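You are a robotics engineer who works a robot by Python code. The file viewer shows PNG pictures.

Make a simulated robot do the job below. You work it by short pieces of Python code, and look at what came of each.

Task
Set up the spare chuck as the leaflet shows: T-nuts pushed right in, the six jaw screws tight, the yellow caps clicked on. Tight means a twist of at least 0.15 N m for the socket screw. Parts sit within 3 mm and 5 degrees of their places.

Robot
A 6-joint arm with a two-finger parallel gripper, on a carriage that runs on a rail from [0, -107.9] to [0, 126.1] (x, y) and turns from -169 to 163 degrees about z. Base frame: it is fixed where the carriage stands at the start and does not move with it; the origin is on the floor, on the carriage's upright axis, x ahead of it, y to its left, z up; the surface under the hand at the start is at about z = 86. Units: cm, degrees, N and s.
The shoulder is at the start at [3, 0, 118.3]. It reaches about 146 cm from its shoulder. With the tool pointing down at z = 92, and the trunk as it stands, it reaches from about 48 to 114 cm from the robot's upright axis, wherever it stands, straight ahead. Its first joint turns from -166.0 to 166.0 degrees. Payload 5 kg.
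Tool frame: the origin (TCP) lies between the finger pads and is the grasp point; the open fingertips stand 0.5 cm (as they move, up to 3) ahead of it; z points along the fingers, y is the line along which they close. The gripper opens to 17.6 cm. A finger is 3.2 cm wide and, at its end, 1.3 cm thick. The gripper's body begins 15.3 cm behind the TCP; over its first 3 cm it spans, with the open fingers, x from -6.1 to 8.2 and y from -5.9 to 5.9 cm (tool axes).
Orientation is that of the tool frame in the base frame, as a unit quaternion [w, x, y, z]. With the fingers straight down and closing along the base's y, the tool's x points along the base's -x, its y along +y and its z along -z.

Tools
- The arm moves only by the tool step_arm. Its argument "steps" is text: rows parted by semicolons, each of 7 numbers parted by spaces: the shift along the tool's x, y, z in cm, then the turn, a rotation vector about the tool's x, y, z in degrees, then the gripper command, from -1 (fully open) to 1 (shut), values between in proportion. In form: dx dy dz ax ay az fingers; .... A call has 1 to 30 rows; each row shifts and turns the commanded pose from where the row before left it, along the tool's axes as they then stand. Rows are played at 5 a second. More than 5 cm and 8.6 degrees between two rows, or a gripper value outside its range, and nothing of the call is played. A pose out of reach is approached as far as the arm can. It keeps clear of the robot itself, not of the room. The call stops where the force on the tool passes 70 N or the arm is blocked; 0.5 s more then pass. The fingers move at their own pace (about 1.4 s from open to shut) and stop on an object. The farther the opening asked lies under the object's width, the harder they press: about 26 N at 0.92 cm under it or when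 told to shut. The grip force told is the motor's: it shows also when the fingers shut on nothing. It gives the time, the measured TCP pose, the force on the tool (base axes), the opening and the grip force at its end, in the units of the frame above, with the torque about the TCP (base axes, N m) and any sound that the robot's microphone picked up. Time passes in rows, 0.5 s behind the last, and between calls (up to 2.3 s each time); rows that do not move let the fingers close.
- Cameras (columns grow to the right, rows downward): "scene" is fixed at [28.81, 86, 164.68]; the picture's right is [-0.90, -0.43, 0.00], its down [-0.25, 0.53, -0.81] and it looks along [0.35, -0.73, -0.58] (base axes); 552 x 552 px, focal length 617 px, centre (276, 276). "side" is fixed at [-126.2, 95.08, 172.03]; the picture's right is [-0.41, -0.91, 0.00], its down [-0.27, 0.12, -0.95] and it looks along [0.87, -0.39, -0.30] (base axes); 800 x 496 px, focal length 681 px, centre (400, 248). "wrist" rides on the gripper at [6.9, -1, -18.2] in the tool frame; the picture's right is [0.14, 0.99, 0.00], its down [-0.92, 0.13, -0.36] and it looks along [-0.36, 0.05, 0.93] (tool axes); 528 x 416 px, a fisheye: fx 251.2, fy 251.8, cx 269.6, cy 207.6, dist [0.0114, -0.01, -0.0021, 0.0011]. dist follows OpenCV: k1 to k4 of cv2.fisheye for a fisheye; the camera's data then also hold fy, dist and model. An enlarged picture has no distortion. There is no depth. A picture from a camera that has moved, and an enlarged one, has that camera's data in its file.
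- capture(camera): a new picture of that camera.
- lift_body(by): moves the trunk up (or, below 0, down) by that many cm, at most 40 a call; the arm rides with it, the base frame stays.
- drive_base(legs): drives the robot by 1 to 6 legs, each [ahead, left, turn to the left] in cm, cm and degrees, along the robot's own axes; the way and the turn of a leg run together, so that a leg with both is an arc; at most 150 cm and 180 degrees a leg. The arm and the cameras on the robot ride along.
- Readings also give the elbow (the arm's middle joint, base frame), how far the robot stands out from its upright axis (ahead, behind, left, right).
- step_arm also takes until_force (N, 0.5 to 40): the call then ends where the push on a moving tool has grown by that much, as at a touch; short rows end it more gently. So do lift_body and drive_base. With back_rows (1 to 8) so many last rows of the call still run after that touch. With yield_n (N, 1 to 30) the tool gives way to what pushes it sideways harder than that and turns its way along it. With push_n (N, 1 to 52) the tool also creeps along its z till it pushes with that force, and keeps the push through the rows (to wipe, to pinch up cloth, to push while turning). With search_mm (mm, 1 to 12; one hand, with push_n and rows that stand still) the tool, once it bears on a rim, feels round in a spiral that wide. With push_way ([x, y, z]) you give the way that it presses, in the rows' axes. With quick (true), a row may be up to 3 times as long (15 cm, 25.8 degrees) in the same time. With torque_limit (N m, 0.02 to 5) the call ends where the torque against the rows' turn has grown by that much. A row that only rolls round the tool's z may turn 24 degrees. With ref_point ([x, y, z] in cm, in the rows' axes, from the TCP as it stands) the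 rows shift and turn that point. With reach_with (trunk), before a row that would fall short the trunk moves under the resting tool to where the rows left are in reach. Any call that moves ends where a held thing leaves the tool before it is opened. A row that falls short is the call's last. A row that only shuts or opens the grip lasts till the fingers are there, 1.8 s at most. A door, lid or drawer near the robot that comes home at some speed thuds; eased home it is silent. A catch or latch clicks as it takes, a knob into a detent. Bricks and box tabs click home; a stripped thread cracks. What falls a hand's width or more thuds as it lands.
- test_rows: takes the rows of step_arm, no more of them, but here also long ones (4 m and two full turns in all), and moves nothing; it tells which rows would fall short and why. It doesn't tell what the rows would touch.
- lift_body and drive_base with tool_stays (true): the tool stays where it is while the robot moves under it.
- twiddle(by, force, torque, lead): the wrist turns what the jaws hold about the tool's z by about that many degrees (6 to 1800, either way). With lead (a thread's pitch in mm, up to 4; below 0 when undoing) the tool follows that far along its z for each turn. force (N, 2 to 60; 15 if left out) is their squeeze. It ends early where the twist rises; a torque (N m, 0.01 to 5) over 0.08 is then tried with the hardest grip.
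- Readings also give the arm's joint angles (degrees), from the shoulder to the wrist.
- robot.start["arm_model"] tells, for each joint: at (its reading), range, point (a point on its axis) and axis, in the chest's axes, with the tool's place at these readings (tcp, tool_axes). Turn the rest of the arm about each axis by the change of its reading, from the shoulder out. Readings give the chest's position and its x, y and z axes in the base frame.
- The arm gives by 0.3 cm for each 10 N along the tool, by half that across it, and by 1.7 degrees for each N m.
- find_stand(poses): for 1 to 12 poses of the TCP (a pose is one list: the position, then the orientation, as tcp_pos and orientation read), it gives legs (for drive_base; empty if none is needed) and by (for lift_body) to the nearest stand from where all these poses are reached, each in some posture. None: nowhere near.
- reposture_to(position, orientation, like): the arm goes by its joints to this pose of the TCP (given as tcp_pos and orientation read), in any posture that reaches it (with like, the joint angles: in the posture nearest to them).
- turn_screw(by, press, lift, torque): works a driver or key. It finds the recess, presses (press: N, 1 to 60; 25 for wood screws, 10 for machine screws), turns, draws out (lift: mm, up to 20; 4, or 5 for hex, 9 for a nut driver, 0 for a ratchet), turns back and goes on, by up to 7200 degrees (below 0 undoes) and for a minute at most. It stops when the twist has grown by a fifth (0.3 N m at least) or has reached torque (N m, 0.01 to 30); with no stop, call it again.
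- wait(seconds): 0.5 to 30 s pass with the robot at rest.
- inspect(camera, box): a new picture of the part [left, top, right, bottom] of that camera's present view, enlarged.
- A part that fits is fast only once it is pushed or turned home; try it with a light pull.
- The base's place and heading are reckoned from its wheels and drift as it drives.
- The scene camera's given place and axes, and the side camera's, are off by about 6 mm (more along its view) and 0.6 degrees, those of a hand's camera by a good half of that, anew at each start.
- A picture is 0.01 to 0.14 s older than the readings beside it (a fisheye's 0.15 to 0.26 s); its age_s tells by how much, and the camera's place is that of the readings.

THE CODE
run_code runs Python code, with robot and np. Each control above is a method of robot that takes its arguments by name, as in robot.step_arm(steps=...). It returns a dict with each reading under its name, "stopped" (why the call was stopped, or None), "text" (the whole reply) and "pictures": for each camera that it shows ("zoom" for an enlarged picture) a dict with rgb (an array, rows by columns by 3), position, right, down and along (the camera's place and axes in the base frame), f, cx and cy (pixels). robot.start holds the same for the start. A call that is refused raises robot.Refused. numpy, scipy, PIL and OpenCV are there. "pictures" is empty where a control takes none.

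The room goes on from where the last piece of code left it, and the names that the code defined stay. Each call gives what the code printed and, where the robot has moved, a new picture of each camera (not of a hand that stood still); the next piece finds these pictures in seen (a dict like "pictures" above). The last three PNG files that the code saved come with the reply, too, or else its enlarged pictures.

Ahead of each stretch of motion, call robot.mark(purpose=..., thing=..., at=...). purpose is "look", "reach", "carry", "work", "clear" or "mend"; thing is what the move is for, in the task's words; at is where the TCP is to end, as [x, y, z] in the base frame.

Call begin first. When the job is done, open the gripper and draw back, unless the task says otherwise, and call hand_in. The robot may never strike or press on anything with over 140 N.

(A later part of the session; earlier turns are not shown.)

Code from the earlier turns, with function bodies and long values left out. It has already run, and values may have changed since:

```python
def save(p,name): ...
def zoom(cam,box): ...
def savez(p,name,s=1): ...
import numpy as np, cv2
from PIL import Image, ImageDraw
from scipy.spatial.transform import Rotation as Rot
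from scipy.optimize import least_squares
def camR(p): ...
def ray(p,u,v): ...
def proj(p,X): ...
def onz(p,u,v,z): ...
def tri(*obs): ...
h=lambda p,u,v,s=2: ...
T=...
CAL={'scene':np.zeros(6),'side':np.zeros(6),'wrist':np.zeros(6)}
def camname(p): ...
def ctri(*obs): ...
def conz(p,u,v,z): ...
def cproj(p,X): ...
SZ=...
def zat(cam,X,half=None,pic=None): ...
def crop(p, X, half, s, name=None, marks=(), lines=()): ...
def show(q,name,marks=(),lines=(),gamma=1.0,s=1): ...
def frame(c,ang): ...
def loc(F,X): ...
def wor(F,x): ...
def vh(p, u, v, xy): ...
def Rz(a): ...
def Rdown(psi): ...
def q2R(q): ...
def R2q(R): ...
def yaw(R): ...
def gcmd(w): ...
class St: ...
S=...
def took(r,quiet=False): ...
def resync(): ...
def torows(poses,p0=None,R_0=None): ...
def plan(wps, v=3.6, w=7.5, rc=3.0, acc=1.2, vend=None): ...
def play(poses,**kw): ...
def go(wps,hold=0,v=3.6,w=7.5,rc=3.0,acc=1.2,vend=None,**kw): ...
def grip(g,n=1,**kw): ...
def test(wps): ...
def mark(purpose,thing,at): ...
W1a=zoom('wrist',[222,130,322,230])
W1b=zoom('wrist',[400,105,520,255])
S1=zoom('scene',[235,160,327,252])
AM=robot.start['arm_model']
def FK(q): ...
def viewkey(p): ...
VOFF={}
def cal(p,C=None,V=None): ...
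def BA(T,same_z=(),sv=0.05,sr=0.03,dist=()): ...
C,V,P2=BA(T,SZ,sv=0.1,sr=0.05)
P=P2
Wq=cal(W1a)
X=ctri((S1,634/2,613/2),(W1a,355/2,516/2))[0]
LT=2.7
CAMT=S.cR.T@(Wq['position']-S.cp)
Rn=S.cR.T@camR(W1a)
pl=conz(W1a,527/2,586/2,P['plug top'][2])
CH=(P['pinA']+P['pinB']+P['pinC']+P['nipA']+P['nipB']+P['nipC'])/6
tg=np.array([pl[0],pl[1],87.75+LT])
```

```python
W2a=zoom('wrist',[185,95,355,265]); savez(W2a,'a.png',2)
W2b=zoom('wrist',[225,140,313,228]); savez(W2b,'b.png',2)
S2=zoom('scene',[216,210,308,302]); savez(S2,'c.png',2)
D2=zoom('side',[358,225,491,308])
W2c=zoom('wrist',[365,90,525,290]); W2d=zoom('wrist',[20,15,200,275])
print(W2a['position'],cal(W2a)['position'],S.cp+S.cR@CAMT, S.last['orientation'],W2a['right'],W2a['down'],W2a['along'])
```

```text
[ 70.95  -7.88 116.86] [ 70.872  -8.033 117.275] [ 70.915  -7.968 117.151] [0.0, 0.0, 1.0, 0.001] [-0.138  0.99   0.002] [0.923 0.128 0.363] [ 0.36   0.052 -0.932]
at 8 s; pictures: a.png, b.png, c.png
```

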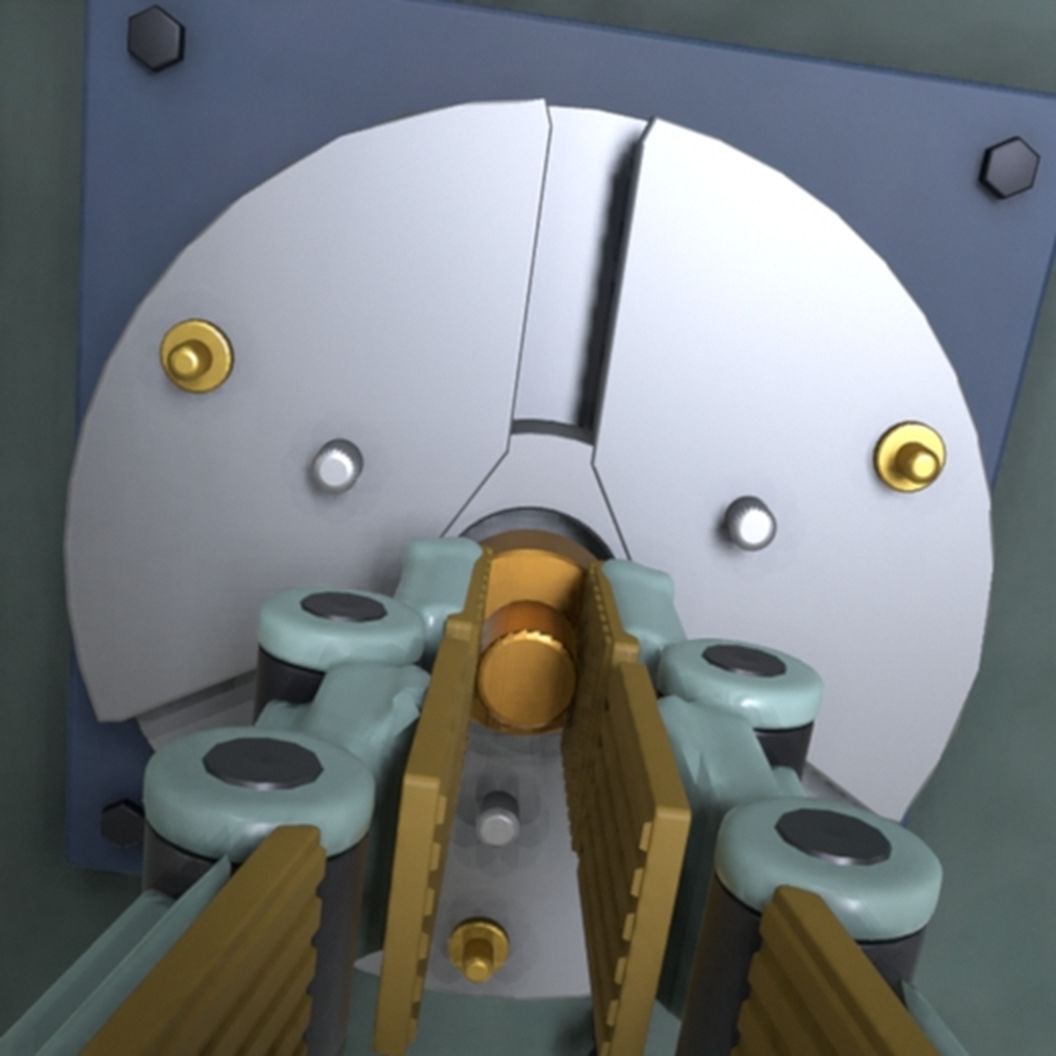

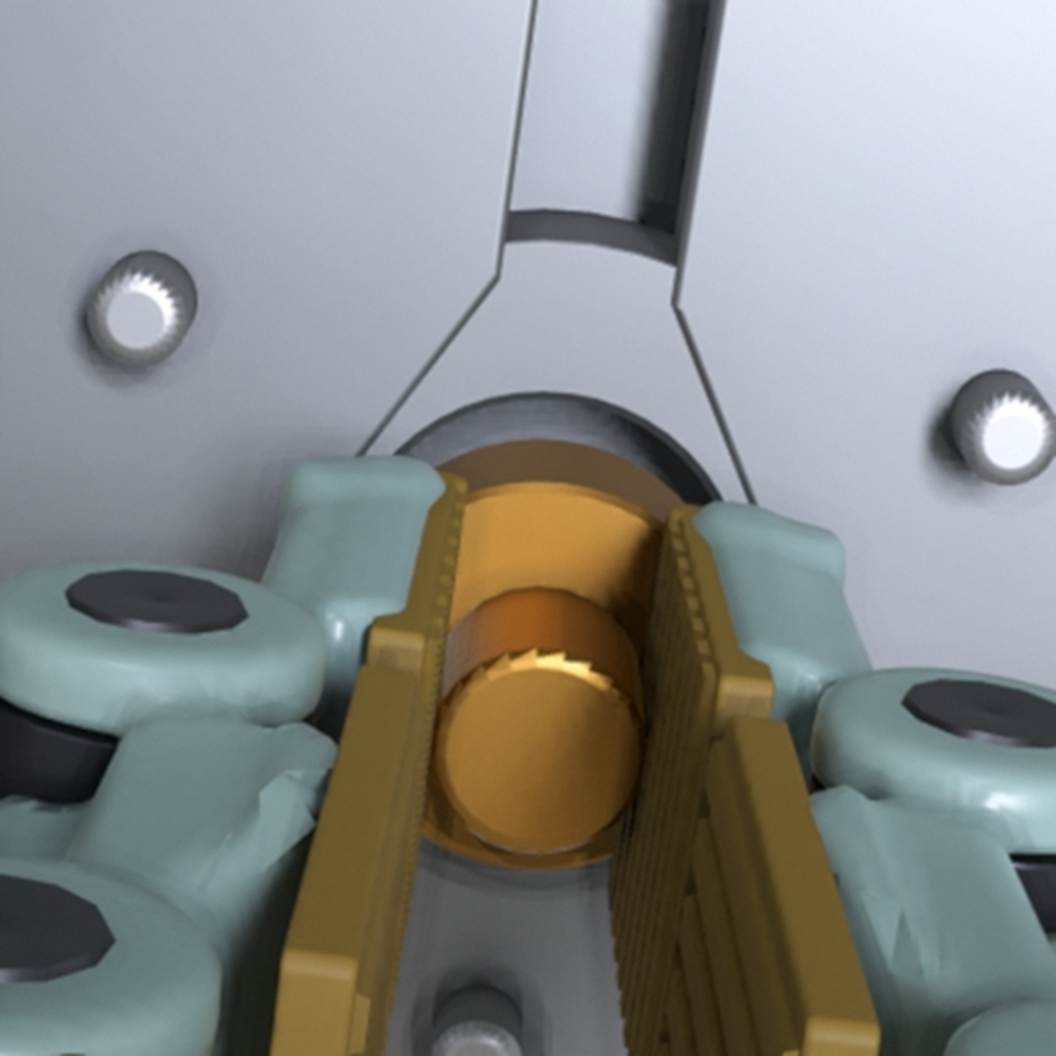

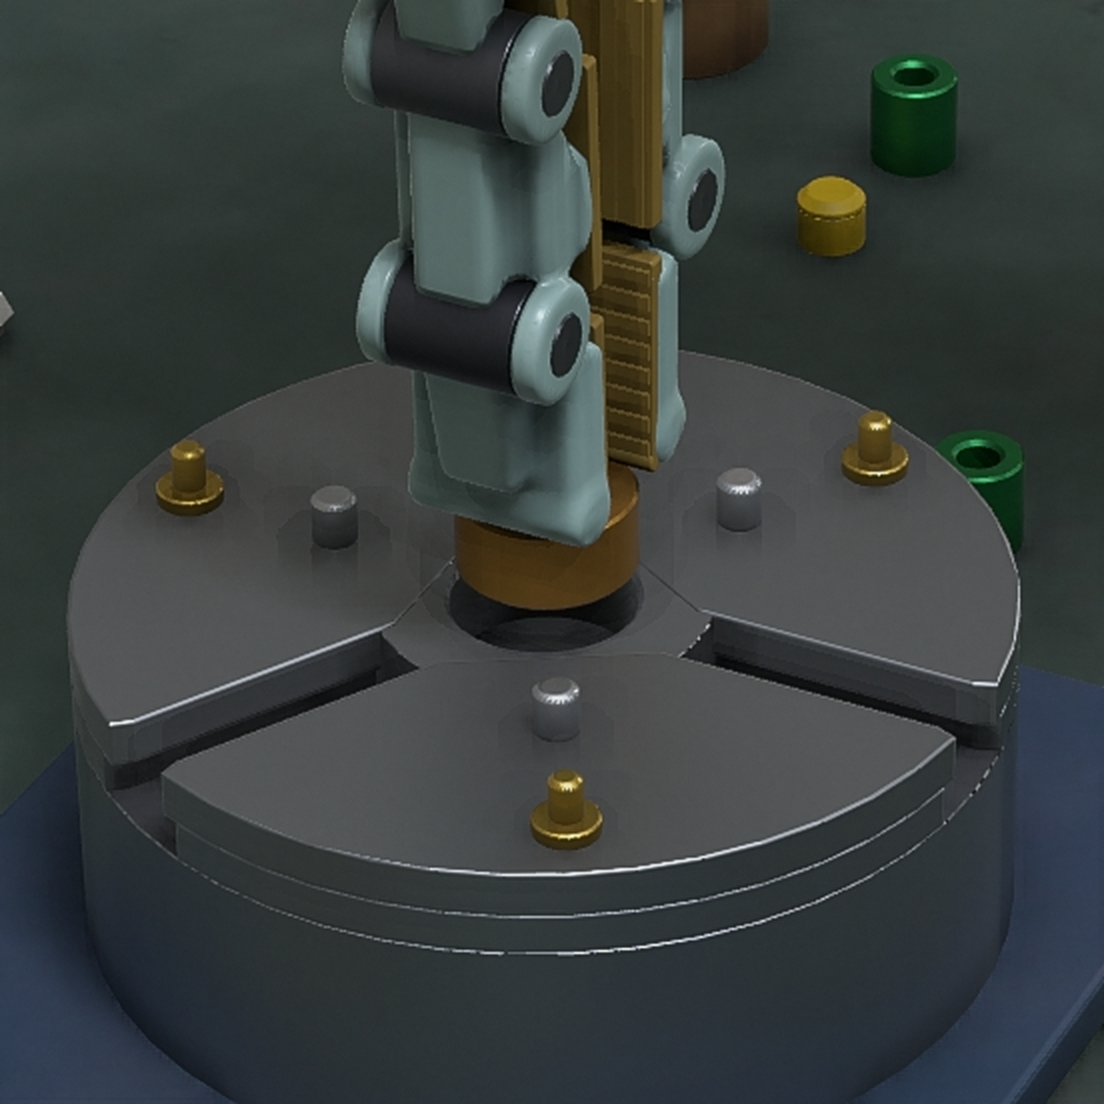

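```python
savez(W2c,'a.png',2); savez(W2d,'b.png',2); savez(D2,'c.png',1.6)
```

```text
at 8 s; pictures: a.png, b.png, c.png
```

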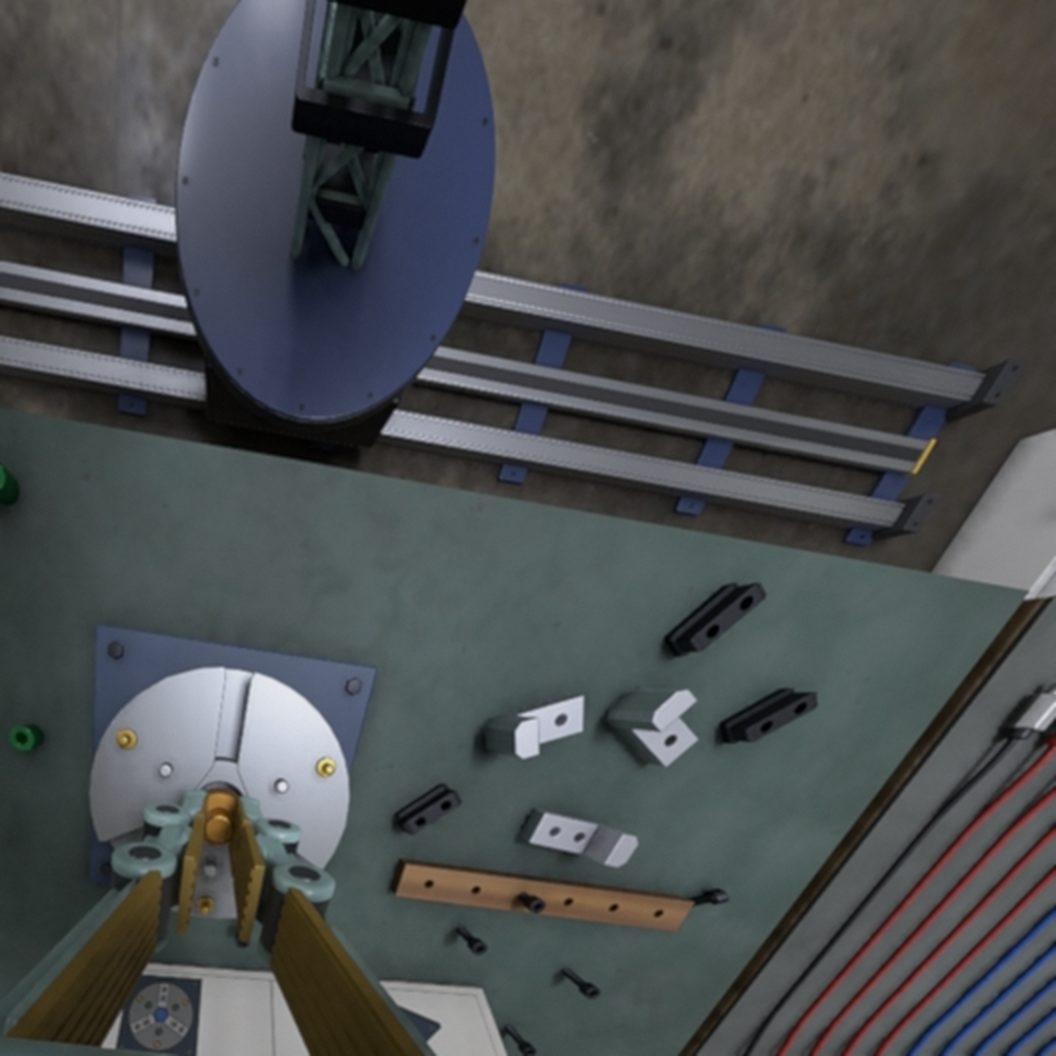

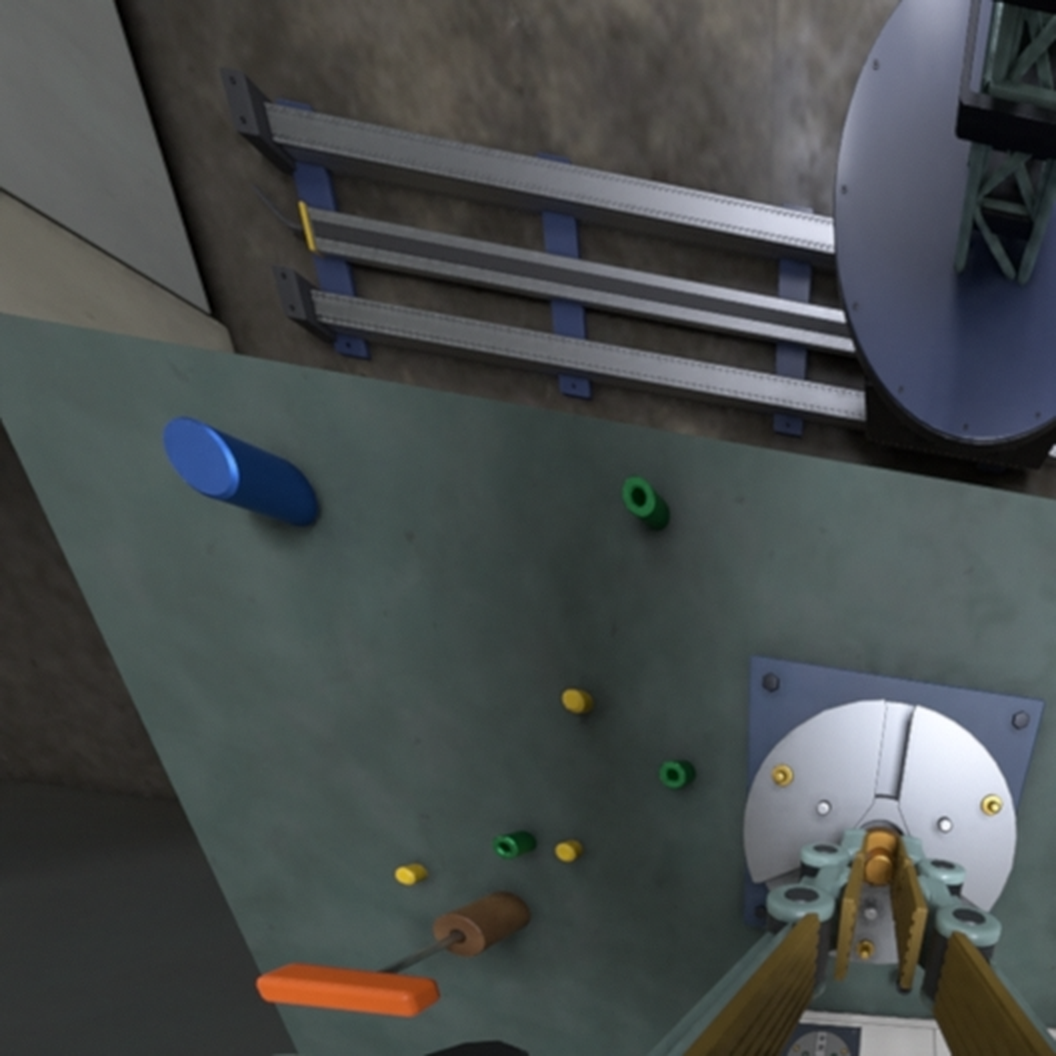

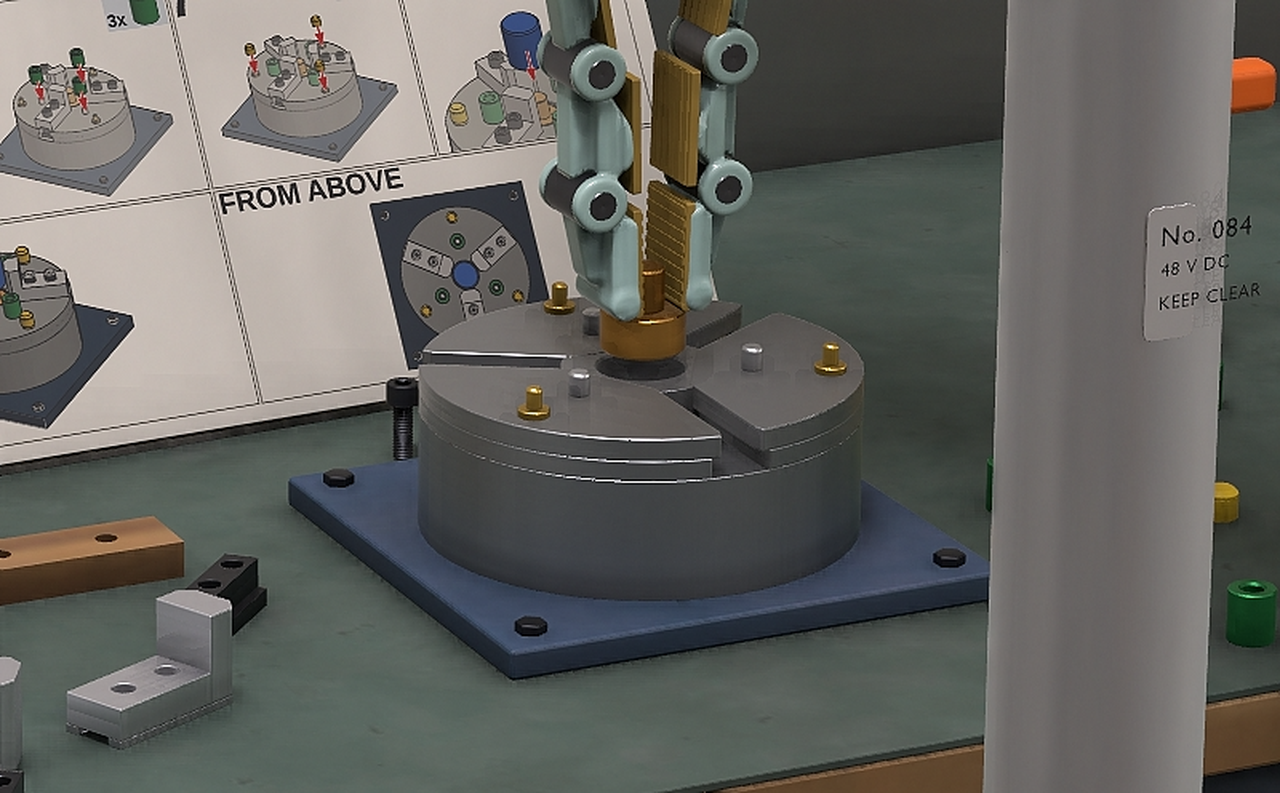

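```python
new={'pinA':[(W2a,752,526)],'pinB':[(W2a,333,470),(W2b,136,318)],'pinC':[(W2a,497,826)],'nipA':[(W2a,923,466)],'nipB':[(W2a,183,361)],'nipC':[(W2a,478,967)],'bolt1':[(W2a,1012,167)],'bolt2':[(W2a,154,37)],
't2h1':[(W2c,713,631)],'t2h2':[(W2c,747,602)],'t3h1':[(W2c,767,724)],'t3h2':[(W2c,801,706)],'t1h1':[(W2c,423,817)],'t1h2':[(W2c,447,802)],'j1h_out':[(W2c,561,719)],'j2h_out':[(W2c,671,741)],'j3h_out':[(W2c,555,831)],'j3h_in':[(W2c,579,837)],
'rack1':[(W2c,429,883)],'rack2':[(W2c,476,889)],'rack4':[(W2c,569,901.5)],'rack5':[(W2c,614,907.5)],'rack6':[(W2c,659,913)],
'blue':[(W2d,200,458)],'g1':[(W2d,639,495)],'ycap1':[(W2d,573,699)],'g2':[(W2d,674,775)],'g3':[(W2d,506,847)],'ycap2':[(W2d,565,851)],'ycap3':[(W2d,406,875)],'holder':[(W2d,455,938)]}
for k,L in new.items():
    for p,u,v in L: T[k].append((p,u/2,v/2))
for k,uv in dict(pinA=(556,688),pinB=(738,479),pinC=(333,496),nipA=(565,777),nipB=(875,418),nipC=(188,446)).items(): T[k].append((S2,uv[0]/2,uv[1]/2))
C,V,P2=BA(T,SZ,sv=0.1,sr=0.05,dist=[('t1h1','t1h2',2.2),('t2h1','t2h2',2.2),('t3h1','t3h2',2.2)])
CAL.update(C); VOFF.update(V); P=P2
for k in T: print(k,P[k],np.round([np.linalg.norm(cproj(p,P[k])-[u,v]) for p,u,v in T[k]],1))
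CH=(P['pinA']+P['pinB']+P['pinC']+P['nipA']+P['nipB']+P['nipC'])/6; print(CH)
print(cal(W2a)['position']-cal(W1a)['position'], S.cp-np.array([83.36,-26.30,96.07]))
print('held plug',ctri((W2b,538/2,758/2),(D2,651/1.6,264/1.6)))
for n,(a,b) in dict(farTip=((655,471),(467,480)),farTop=((658,255),(422,633)),hubFar=((703,198),(156,601)),hubNear=((566,343),(992,714))).items():
    X,e=ctri((S2,a[0]/2,a[1]/2),(W2b,b[0]/2,b[1]/2)); print(n,X,X-cal(W2a)['position'],e)
```

```text
rms 0.7369846535814445 {'scene': array([-0.181,  0.372, -1.034,  0.155, -0.543, -0.048]), 'side': array([ 0.144,  0.644,  0.041, -0.139, -0.051, -0.191]), 'wrist': array([-0.097,  0.082, -0.395,  0.336, -0.206, -0.153])}
[ 67.5  -33.4  135.65] [-0.023  0.044 -0.12   0.006 -0.016  0.04 ]
[ 70.95  -7.88 116.86] [ 0.051  0.03   0.069 -0.049 -0.023 -0.017]
[ 76.34 -27.03 114.31] [-0.018 -0.129  0.037  0.028  0.069 -0.015]
plug top [ 83.312 -26.064  89.168] [1.5 1.8 0.7 0.6]
ycap1 [ 72.546 -28.807  87.11 ] [0.  0.3 0.8]
ycap2 [ 83.705 -30.779  87.112] [0.4 0.5 0.2 0.7 0.7]
ycap3 [ 87.47  -43.544  87.11 ] [0.4 0.4 0.5]
g1 [ 61.046 -23.179  87.959] [0.4 0.2 0.5]
g2 [ 76.406 -21.88   87.956] [0.6 0.4 1. ]
g3 [ 83.582 -34.505  87.957] [0.1 0.1 0.5]
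blue [ 63.16  -45.118  89.473] [0.3 0.1 0.3]
holder [ 90.019 -36.89   90.561] [1.  0.3 1.8]
bore [77.987 -6.973 93.344] [0.5 0.3 2.1 1. ]
pinA [75.953 -3.453 94.187] [0.2 0.5 0.8 0.4 0.3 0.3]
pinB [ 75.991 -10.544  94.187] [0.6 0.4 0.6 1.2 0.4 0.6 0.2]
pinC [82.112 -6.995 94.188] [0.3 0.4 0.3 0.3 0.6]
nipA [74.49  -0.918 94.426] [0.3 0.3 0.5 1.2 0.8 0.4]
nipB [ 74.523 -13.06   94.419] [0.5 0.6 0.3 0.3 0.5 0.3]
nipC [84.995 -6.973 94.423] [0.2 0.6 0.3 0.6 0.8]
bolt1 [69.508  1.511 87.498] [0.3 0.2 0.4 0.4]
bolt2 [ 69.544 -15.481  87.496] [0.4 0.5 0.2 0.4]
bolt3 [86.492  1.515 87.495] [0.2 0.3]
t1h1 [78.553  9.258 87.817] [0.3 0.1 0.3 0.1 2.4]
t1h2 [76.993 10.808 87.816] [0.1 0.2 0.3 0.4 1.6]
t2h1 [62.825 24.333 87.816] [0.5 0.3 0.5 0.4]
t2h2 [60.98  25.534 87.818] [0.3 0.2 0.4 0.2]
t3h1 [68.001 31.762 87.817] [0.1 0.  0.  0.9]
t3h2 [66.485 33.356 87.814] [0.1 0.6 0.4 0.6]
j1h_out [69.636 17.095 87.491] [0.1 0.2 0.1 0.2]
j1h_in [70.574 15.111 87.492] [0.2 0.4]
j2h_out [69.891 25.814 87.49 ] [0.  0.1 0.1 0.5]
j2h_in [68.826 23.893 87.49 ] [0.3 0.3]
j3h_out [77.952 20.482 87.49 ] [0.4 0.2 0.2 0.4 0.2]
j3h_in [78.125 22.677 87.494] [0.3 0.4 0.2]
rack1 [83.987 12.017 87.412] [0.2 0.4 0.2 0.4 0.2]
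rack2 [83.974 16.215 87.411] [0.3 0.4 0.3 0.1 0.2]
rack4 [83.95  24.614 87.413] [0.2 0.3 0.4 0.4]
rack5 [83.945 28.802 87.411] [0.1 0.2 0.1 0.3]
rack6 [83.936 33.006 87.413] [0.2 0.3 0.4 0.2]
s_rack [83.968 20.37  89.151] [0.1 0.8 0.6 0. ]
s_a [88.641 17.24  89.178] [0.1 0.5 0.6 0.1]
s_b [91.832 29.166 89.181] [0.2 1.  0.7]
s_c [99.554 26.587 89.181] [0.4 0.4]
s_d [90.862 -3.119 89.182] [0.2 0.1 0.2]
s_lie [81.679 38.397 86.738] [0.2 0.2]
[78.011 -6.991 94.305]
[-5.321 19.309  2.583] [-5.354 19.312  2.33 ]
held plug (array([78.009, -7.141, 97.371]), [0.17, 0.17])
farTip [76.378 -7.802 95.903] [  5.43    0.154 -21.424] [0.13, 0.13]
farTop [ 76.317  -7.974 100.133] [  5.369  -0.019 -17.194] [0.09, 0.09]
hubFar [ 76.266  -9.596 100.377] [  5.318  -1.64  -16.951] [0.09, 0.09]
hubNear [ 76.254  -4.45  100.409] [  5.306   3.505 -16.918] [0.09, 0.09]
at 8 s; pictures: none, as the robot has not moved
```

```python
r=robot.inspect(camera='wrist',box=[225,140,313,228]); print(r.keys(), r['text']); p=r['pictures']['zoom']; print(p['position'],p['age_s'],p['f'],p['cx'],p['cy'],W2b['f'],W2b['cx'],W2b['cy'])
g=lambda p:cv2.cvtColor(np.asarray(p['rgb']).astype(np.uint8),cv2.COLOR_RGB2GRAY).astype(np.float32)
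print(cv2.phaseCorrelate(g(p)[:200],g(W2b)[:200]))
p2=zoom('scene',[216,210,308,302]); print(cv2.phaseCorrelate(g(p2)[:260,170:370],g(S2)[:260,170:370]),p2['age_s'])
# where would the hubs be, by their place in the wrist camera at the first hover?
for n,(a,b) in dict(farTip=((634,613),(355,516)),hubFar=((677,373),(62,619)),hubNear=((528,524),(1010,744))).items():
    X,e=ctri((S1,a[0]/2,a[1]/2),(W1a,b[0]/2,b[1]/2)); print(n,X-cal(W1a)['position'],e)
for n,(a,b,c) in dict(hubFar=((703,198),(156,601),(728,188)),hubNear=((566,343),(992,714),(604,206))).items():
    o=[(S2,a[0]/2,a[1]/2),(W2b,b[0]/2,b[1]/2),(D2,c[0]/1.6,c[1]/1.6)]
    for i,j in ((0,1),(0,2),(1,2)):
        X,e=ctri(o[i],o[j]); print(n,i,j,X,X-cal(W2a)['position'],e)
print(ctri((W2b,156/2,601/2),(W1a,62/2,619/2)))
print(cproj(W2a,conz(W2b,156/2,601/2,100.4))*2, cproj(W2a,conz(W2b,992/2,714/2,100.4))*2)
```

```text
dict_keys(['stopped', 'text', '5.80 times; it has an f, cx and cy of its own', 'pictures']) 5.80 times; it has an f, cx and cy of its own
[ 70.95  -7.88 116.86] 0.19 1457.0 267.2 406.5 1457.0 267.2 406.5
((-0.0022535936111580668, 0.007388433281406037), 0.9935410178855614)
((-0.0047282271971482714, 0.007077959440238146), 0.9956847432277821) 0.063
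farTip [  5.46   -0.567 -21.464] [0.05, 0.05]
hubFar [  5.385  -2.388 -17.073] [0.02, 0.02]
hubNear [  5.346   4.358 -17.021] [0.02, 0.02]
hubFar 0 1 [ 76.266  -9.596 100.377] [  5.318  -1.64  -16.951] [0.09, 0.09]
hubFar 0 2 [ 76.102  -9.461 100.49 ] [  5.154  -1.506 -16.837] [0.03, 0.03]
hubFar 1 2 [ 76.328  -9.579 100.435] [  5.38   -1.623 -16.893] [0.01, 0.01]
hubNear 0 1 [ 76.254  -4.45  100.409] [  5.306   3.505 -16.918] [0.09, 0.09]
hubNear 0 2 [ 76.154  -4.446 100.424] [  5.206   3.51  -16.904] [0.02, 0.02]
hubNear 1 2 [ 76.307  -4.474 100.417] [  5.358   3.481 -16.91 ] [0.06, 0.06]
(array([-59.535,  31.724, 535.297]), [2.66, 2.66])
[343.365 606.551] [744.209 660.732]
at 8 s; pictures: 050_zoom.png, 051_zoom.png
```

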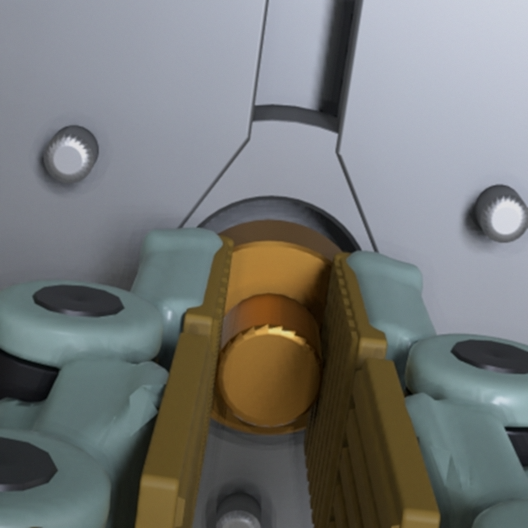

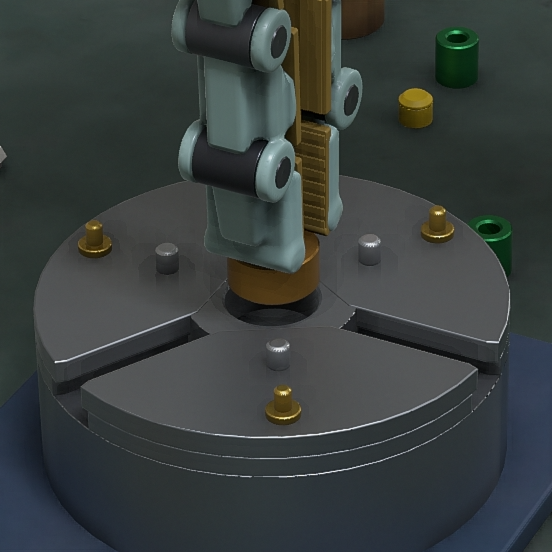

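```python
def circ(c,r,n=48,a0=0,a1=360,R=None):
    a=np.radians(np.linspace(a0,a1,n+1)); L=np.stack([r*np.cos(a),r*np.sin(a),0*a],1)
    return np.asarray(c,float)+(L if R is None else L@R.T)
ZC=93.34
pt=conz(W2b,538/2,758/2,97.4); print(pt)
hub=[conz(W2b,156/2,601/2,100.4),conz(W2b,992/2,714/2,100.4),conz(W2b,467/2,480/2,95.9)]
L=[circ([CH[0],CH[1],ZC],1.72),circ(pt,0.72),circ(pt-[0,0,1.68],1.59),circ(pt-[0,0,3.08],1.59),circ([CH[0],CH[1],ZC],8.2)]
M=hub+[P[k] for k in ['pinA','pinB','pinC','nipA','nipB','nipC']]
show(S2,'a.png',M,L,s=2); show(W2b,'b.png',M,L,s=2); Dq=crop(D2,[78,-7,96.5],130,4); show(Dq,'c.png',M,L)
```

```text
[78.098 -6.996 97.4  ]
at 8 s; pictures: a.png, b.png, c.png
```

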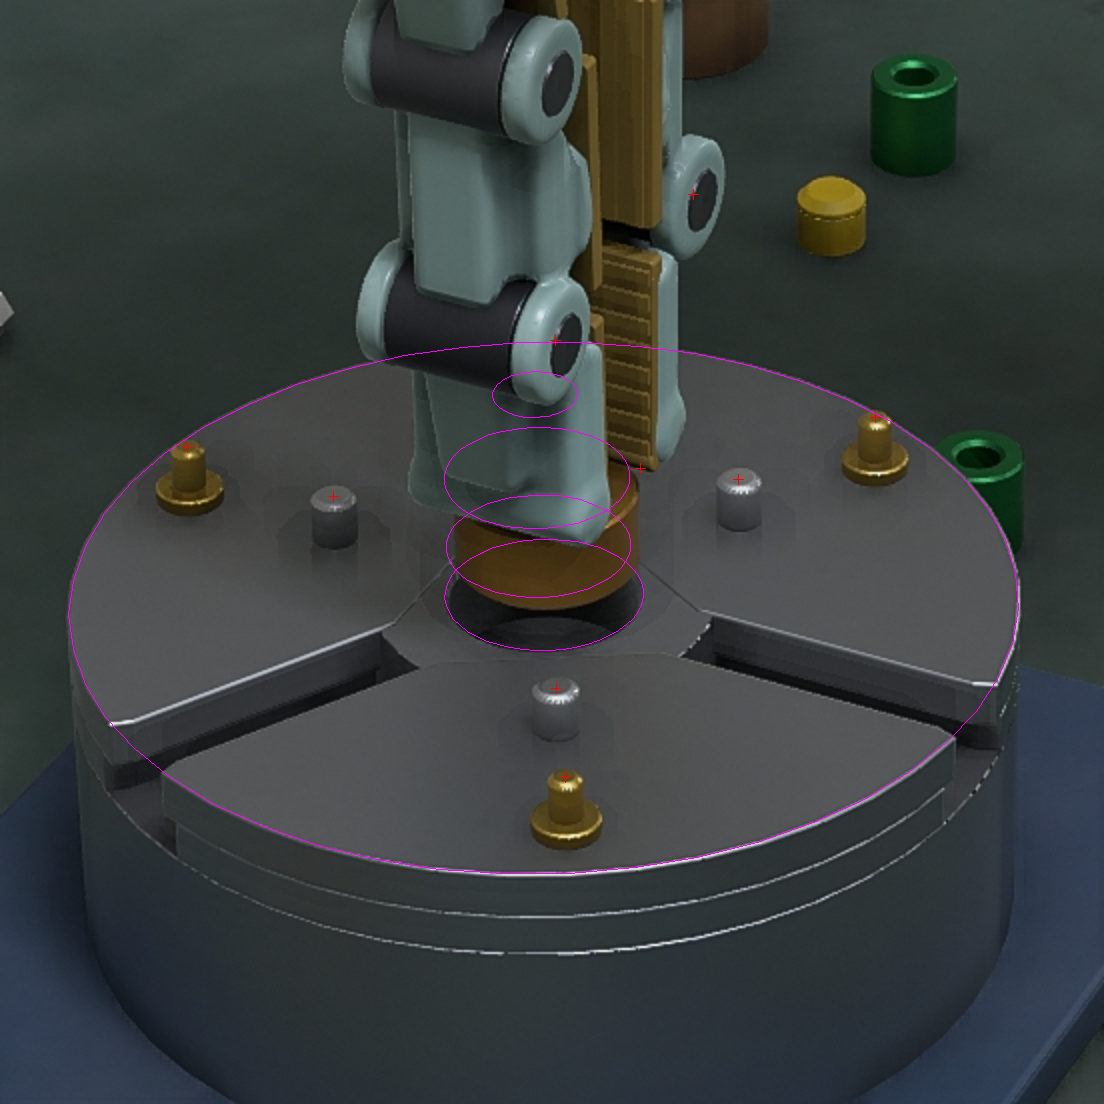

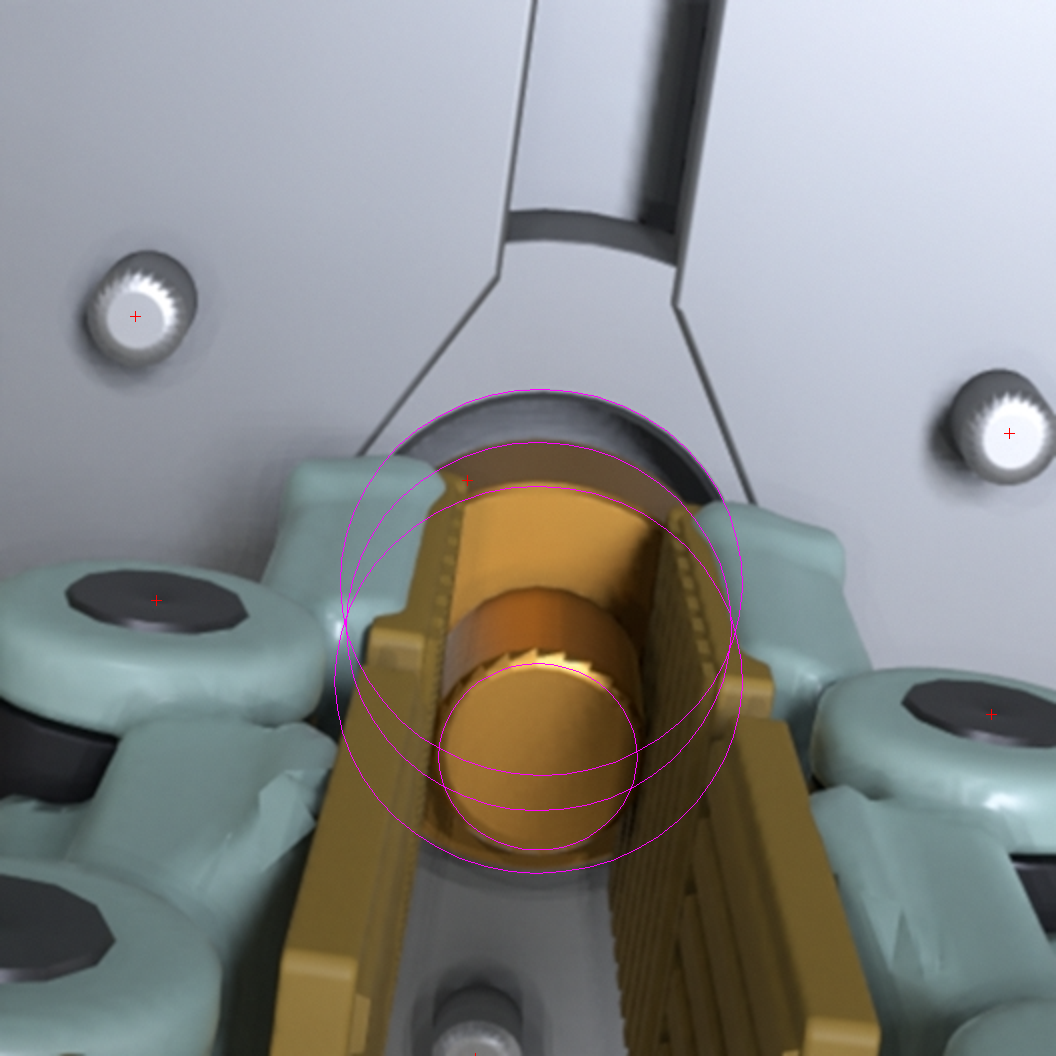

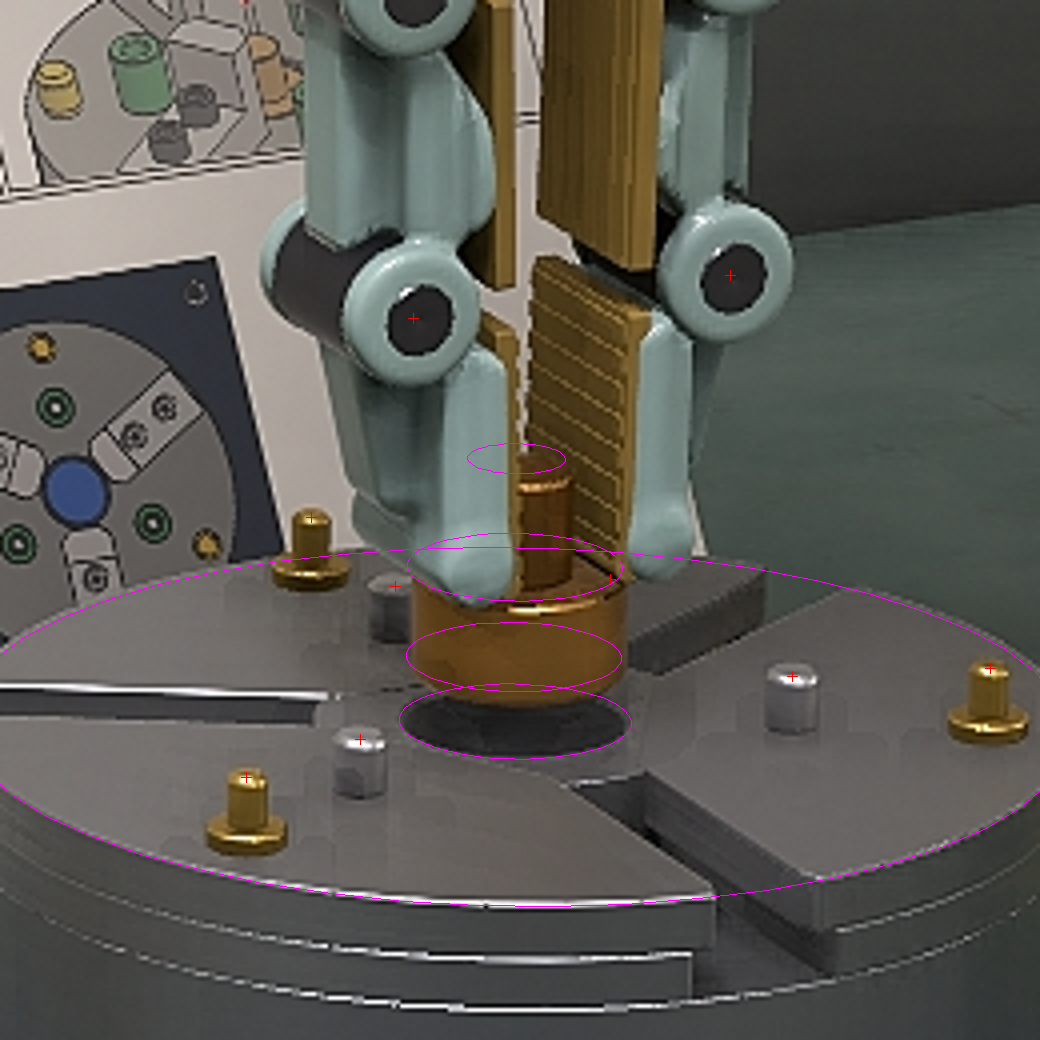

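```python
r=took(robot.wait(seconds=0.5)); print(r['joint angles'],r['chest position'],r['robot x, y, heading'])
p=zoom('wrist',[225,140,313,228]); print(p['position'],p['age_s'])
print(cv2.phaseCorrelate(g(p)[:200],g(W2b)[:200]), cv2.phaseCorrelate(g(p)[300:],g(W2b)[300:]))
p2=zoom('scene',[216,210,308,302]); print(cv2.phaseCorrelate(g(p2)[:260,170:370],g(S2)[:260,170:370]),p2['age_s'])
```

```text
t=8.0 p [77.97 -6.81 98.62] yaw -0.00 tilt 0.11 F [-0.5, -0.2, -1.3] M [0.01, 0.02, 0.05] w 1.56 gf 25.4 q7 -5.4 | stop: None | mean force: [-0.67, -0.02, -1.56]
[5.3, 37.8, 0.0, 105.3, 0.1, 36.9, -5.4] [0.05, 0.11, 118.2] [-0.17, 0.31, -0.0]
[ 70.89  -7.77 116.88] 0.198
((2.247356848009076, -6.402073353274702), 0.8288896545127586) ((0.005124739092480013, 0.03422338823794746), 0.9569173153535819)
((0.7966533575476689, 0.9374590049621645), 0.9706781631752297) 0.105
at 8 s; pictures: scene, wrist, side, 053_zoom.png, 054_zoom.png
```

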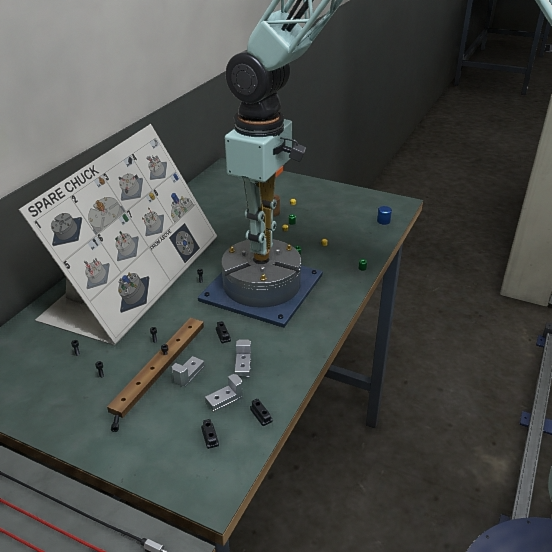

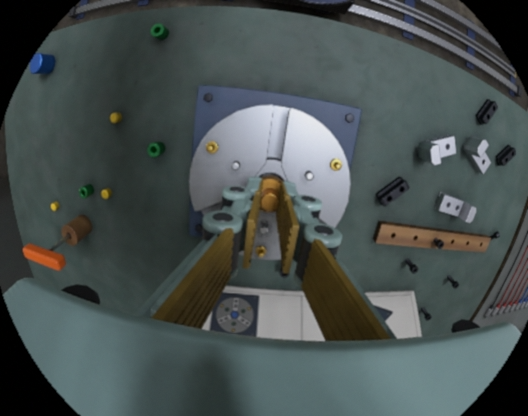

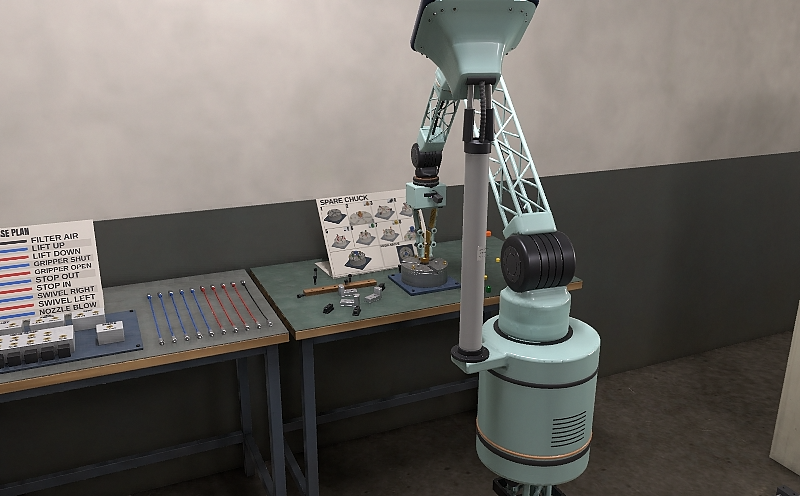

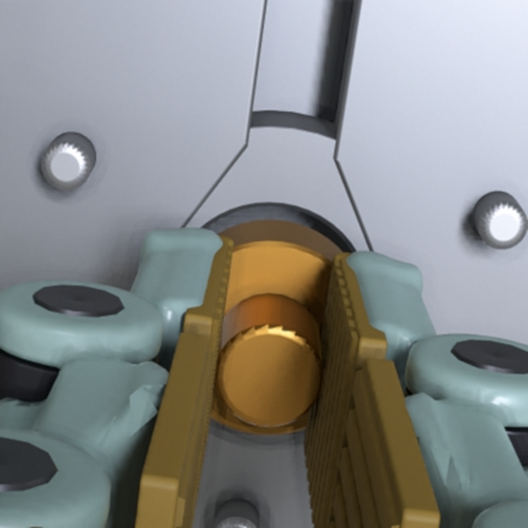

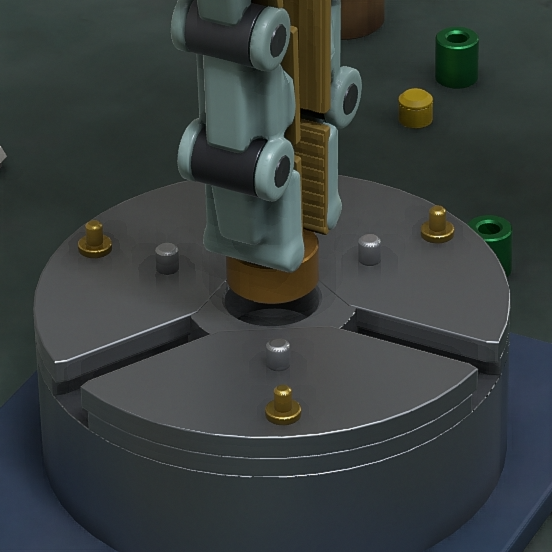

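```python
lib4 = r'''
from scipy.ndimage import map_coordinates, gaussian_filter
def seg(a,b,n=12):
    return np.linspace(np.asarray(a,float),np.asarray(b,float),n+1)
def hidden(o,X,boxes):
    # boxes: (centre, R, half sizes). True where the line from o to X passes through a box
    hid=np.zeros(len(X),bool)
    for c,R,h in boxes:
        ol=(o-c)@R; d=(X-o)@R; d=np.where(np.abs(d)<1e-9,1e-9,d)
        t1=(-np.asarray(h)-ol)/d; t2=(np.asarray(h)-ol)/d
        tn=np.minimum(t1,t2).max(1); tf=np.maximum(t1,t2).min(1)
        hid|=(tn<tf)&(tn<1-0.03/np.linalg.norm(d,axis=1))&(tf>0)
    return hid
def fingerboxes(p,R,w):
    B=[]
    for s in (-1,1):
        B.append((p+R@np.array([0,s*(w/2+0.72),0.4]),R,[1.72,0.76,2.35]))
        B.append((p+R@np.array([0,s*(w/2+1.6),-4.3]),R,[1.85,1.65,4.2]))
        B.append((p+R@np.array([0,s*(w/4+2.4),-11]),R,[1.9,1.7+w/4,4.5]))
    B.append((p+R@np.array([-1,0,-17]),R,[6,6,1.7]))
    return B
def prof_img(p):
    if '_f' not in p:
        a=(np.asarray(p['rgb']).astype(np.float32)/255)**0.7*255
        p['_f']=np.stack([gaussian_filter(a[...,i],0.7) for i in range(3)])
    return p['_f']
def edgefit(fn,x0,sig,search=(10,6,3,2.5),thr=2.5,verbose=True):
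    # fn(x) -> list of (calibrated pic, list of polylines, occluder boxes)
    x=np.array(x0,float); x0=x.copy(); sig=np.asarray(sig,float)
    for W in search:
        M=[]
        for p,curves,boxes in fn(x):
            mid=np.concatenate([(c[1:]+c[:-1])/2 for c in curves]); a=np.concatenate([c[:-1] for c in curves]); b=np.concatenate([c[1:] for c in curves])
            uv=proj(p,mid); t=proj(p,b)-proj(p,a); t/=np.linalg.norm(t,axis=1,keepdims=True)+1e-9; n=np.stack([-t[:,1],t[:,0]],1)
            H,Wd=p['rgb'].shape[:2]
            ok=(uv[:,0]>W+2)&(uv[:,0]<Wd-W-2)&(uv[:,1]>W+2)&(uv[:,1]<H-W-2)&~hidden(p['position'],mid,boxes)&((mid-p['position'])@p['along']>0)
            s=np.arange(-W-1,W+1.01,0.25); im=prof_img(p); pr=0
            for k in (-1.5,0,1.5):
                q=uv[:,None,:]+s[None,:,None]*n[:,None,:]+k*t[:,None,:]-0.5
                pr=pr+np.stack([map_coordinates(im[i],[q[...,1],q[...,0]],order=1,mode='nearest') for i in range(3)],-1)/3
            gr=np.linalg.norm(pr[:,4:]-pr[:,:-4],axis=-1)/np.sqrt(3); ss=s[2:-2]
            sc=gr*np.exp(-0.5*(ss/(W*0.9))**2)
            pk=np.zeros_like(gr,bool); pk[:,1:-1]=(gr[:,1:-1]>=gr[:,:-2])&(gr[:,1:-1]>=gr[:,2:]); sc=np.where(pk,sc,0)
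            j=sc.argmax(1); gm=gr[np.arange(len(j)),j]; ok&=(gm>thr)&(sc.max(1)>0)
            M.append((ok,n,uv+ss[j][:,None]*n,np.clip(gm/10,0.3,1)))
        def res(x):
            r=[]
            for (p,curves,boxes),(ok,n,e,wt) in zip(fn(x),M):
                mid=np.concatenate([(c[1:]+c[:-1])/2 for c in curves])
                r.append((((proj(p,mid)-e)*n).sum(1)*wt)[ok]/max(0.5,W/6))
            return np.concatenate(r)
        def res2(x):
            r=res(x); r=np.sign(r)*np.sqrt(np.log1p(r*r))
            return np.concatenate([r,(x-x0)/sig])
        sol=least_squares(res2,x,x_scale=np.minimum(sig,0.1),diff_step=None,max_nfev=15); x=sol.x
    r=res(x); J=sol.jac; sd=np.sqrt(np.diag(np.linalg.inv(J.T@J)))
    if verbose: print('fit n=%d inl=%.2f med=%.2fpx'%(len(r),np.mean(np.abs(r)<1.5),np.median(np.abs(r))*0.5),'x',x,'sd',sd)
    edgefit.M=M
    return x
def overlay(p,curves,boxes=(),name=None,s=2,gamma=0.8,marks=(),around=None,half=None,col=(255,0,255)):
    p=cal(p)
    a=np.asarray(p['rgb']).astype(float)/255; im=Image.fromarray((a**gamma*255).astype(np.uint8))
    u0=v0=0
    if around is not None:
        u,v=proj(p,around); u0=int(round(u-half)); v0=int(round(v-half)); im=im.crop((u0,v0,u0+2*half,v0+2*half))
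    im=im.resize((int(im.width*s),int(im.height*s)),Image.BICUBIC); d=ImageDraw.Draw(im)
    for c in curves:
        hid=hidden(p['position'],c,boxes); uv=(proj(p,c)-[u0,v0])*s
        for (u,v),hh in zip(uv,hid):
            if not hh: d.ellipse([u-1,v-1,u+1,v+1],fill=col)
    for m in marks:
        u,v=(proj(p,m)-[u0,v0])*s; d.line([u-5,v,u+5,v],fill=(255,0,0)); d.line([u,v-5,u,v+5],fill=(255,0,0))
    if name: im.save(name)
    return im
def movecam(p,x,about=None):
    q=dict(p); R=camR(p); dR=Rot.from_rotvec(np.radians(x[3:6])).as_matrix() if len(x)>3 else np.eye(3)
    about=p['position'] if about is None else about
    q['position']=about+dR@(p['position']-about)+x[:3]; R=dR@R; q['right'],q['down'],q['along']=R[:,0],R[:,1],R[:,2]; q['caled']=True
    return q
'''
open('lib4.py','w').write(lib4); exec(lib4)
W3a=zoom('wrist',[185,95,355,265]); W3b=p; S3=p2; D3=zoom('side',[358,225,491,308])
savez(W3a,'a.png',2)
# manual read of slot shape from the earlier view of the same hover
Fc=frame([CH[0],CH[1],0],180)
for n,uv in dict(inL=(506,243),inR=(677,266),inM=(592,245),L=(534,5),R=(722,5),cornL=(497,277),cornR=(677,305)).items(): print(n,loc(Fc,conz(W2b,uv[0]/2,uv[1]/2,ZC)))
for n,uv in dict(mL=(545,99),mR=(656,116),kL=(551,124),kR=(644,139)).items(): print(n,loc(Fc,conz(W2a,uv[0]/2,uv[1]/2,ZC)))
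for n,uv in dict(p1=(96,625),p2=(375,668)).items(): print(n,loc(Fc,conz(W2c,uv[0]/2,uv[1]/2,87.15)))
```

```text
inL [ 2.866  0.696 93.34 ]
inR [ 2.876 -0.722 93.34 ]
inM [ 2.948 -0.005 93.34 ]
L [ 4.769  0.731 93.34 ]
R [ 4.978 -0.752 93.34 ]
cornL [ 2.579  0.732 93.34 ]
cornR [ 2.558 -0.772 93.34 ]
mL [ 8.163  0.883 93.34 ]
mR [ 8.163 -0.89  93.34 ]
kL [ 7.817  0.737 93.34 ]
kR [ 7.805 -0.759 93.34 ]
p1 [ 9.84   9.907 87.15 ]
p2 [ 9.866 -9.77  87.15 ]
at 8 s; pictures: a.png
```

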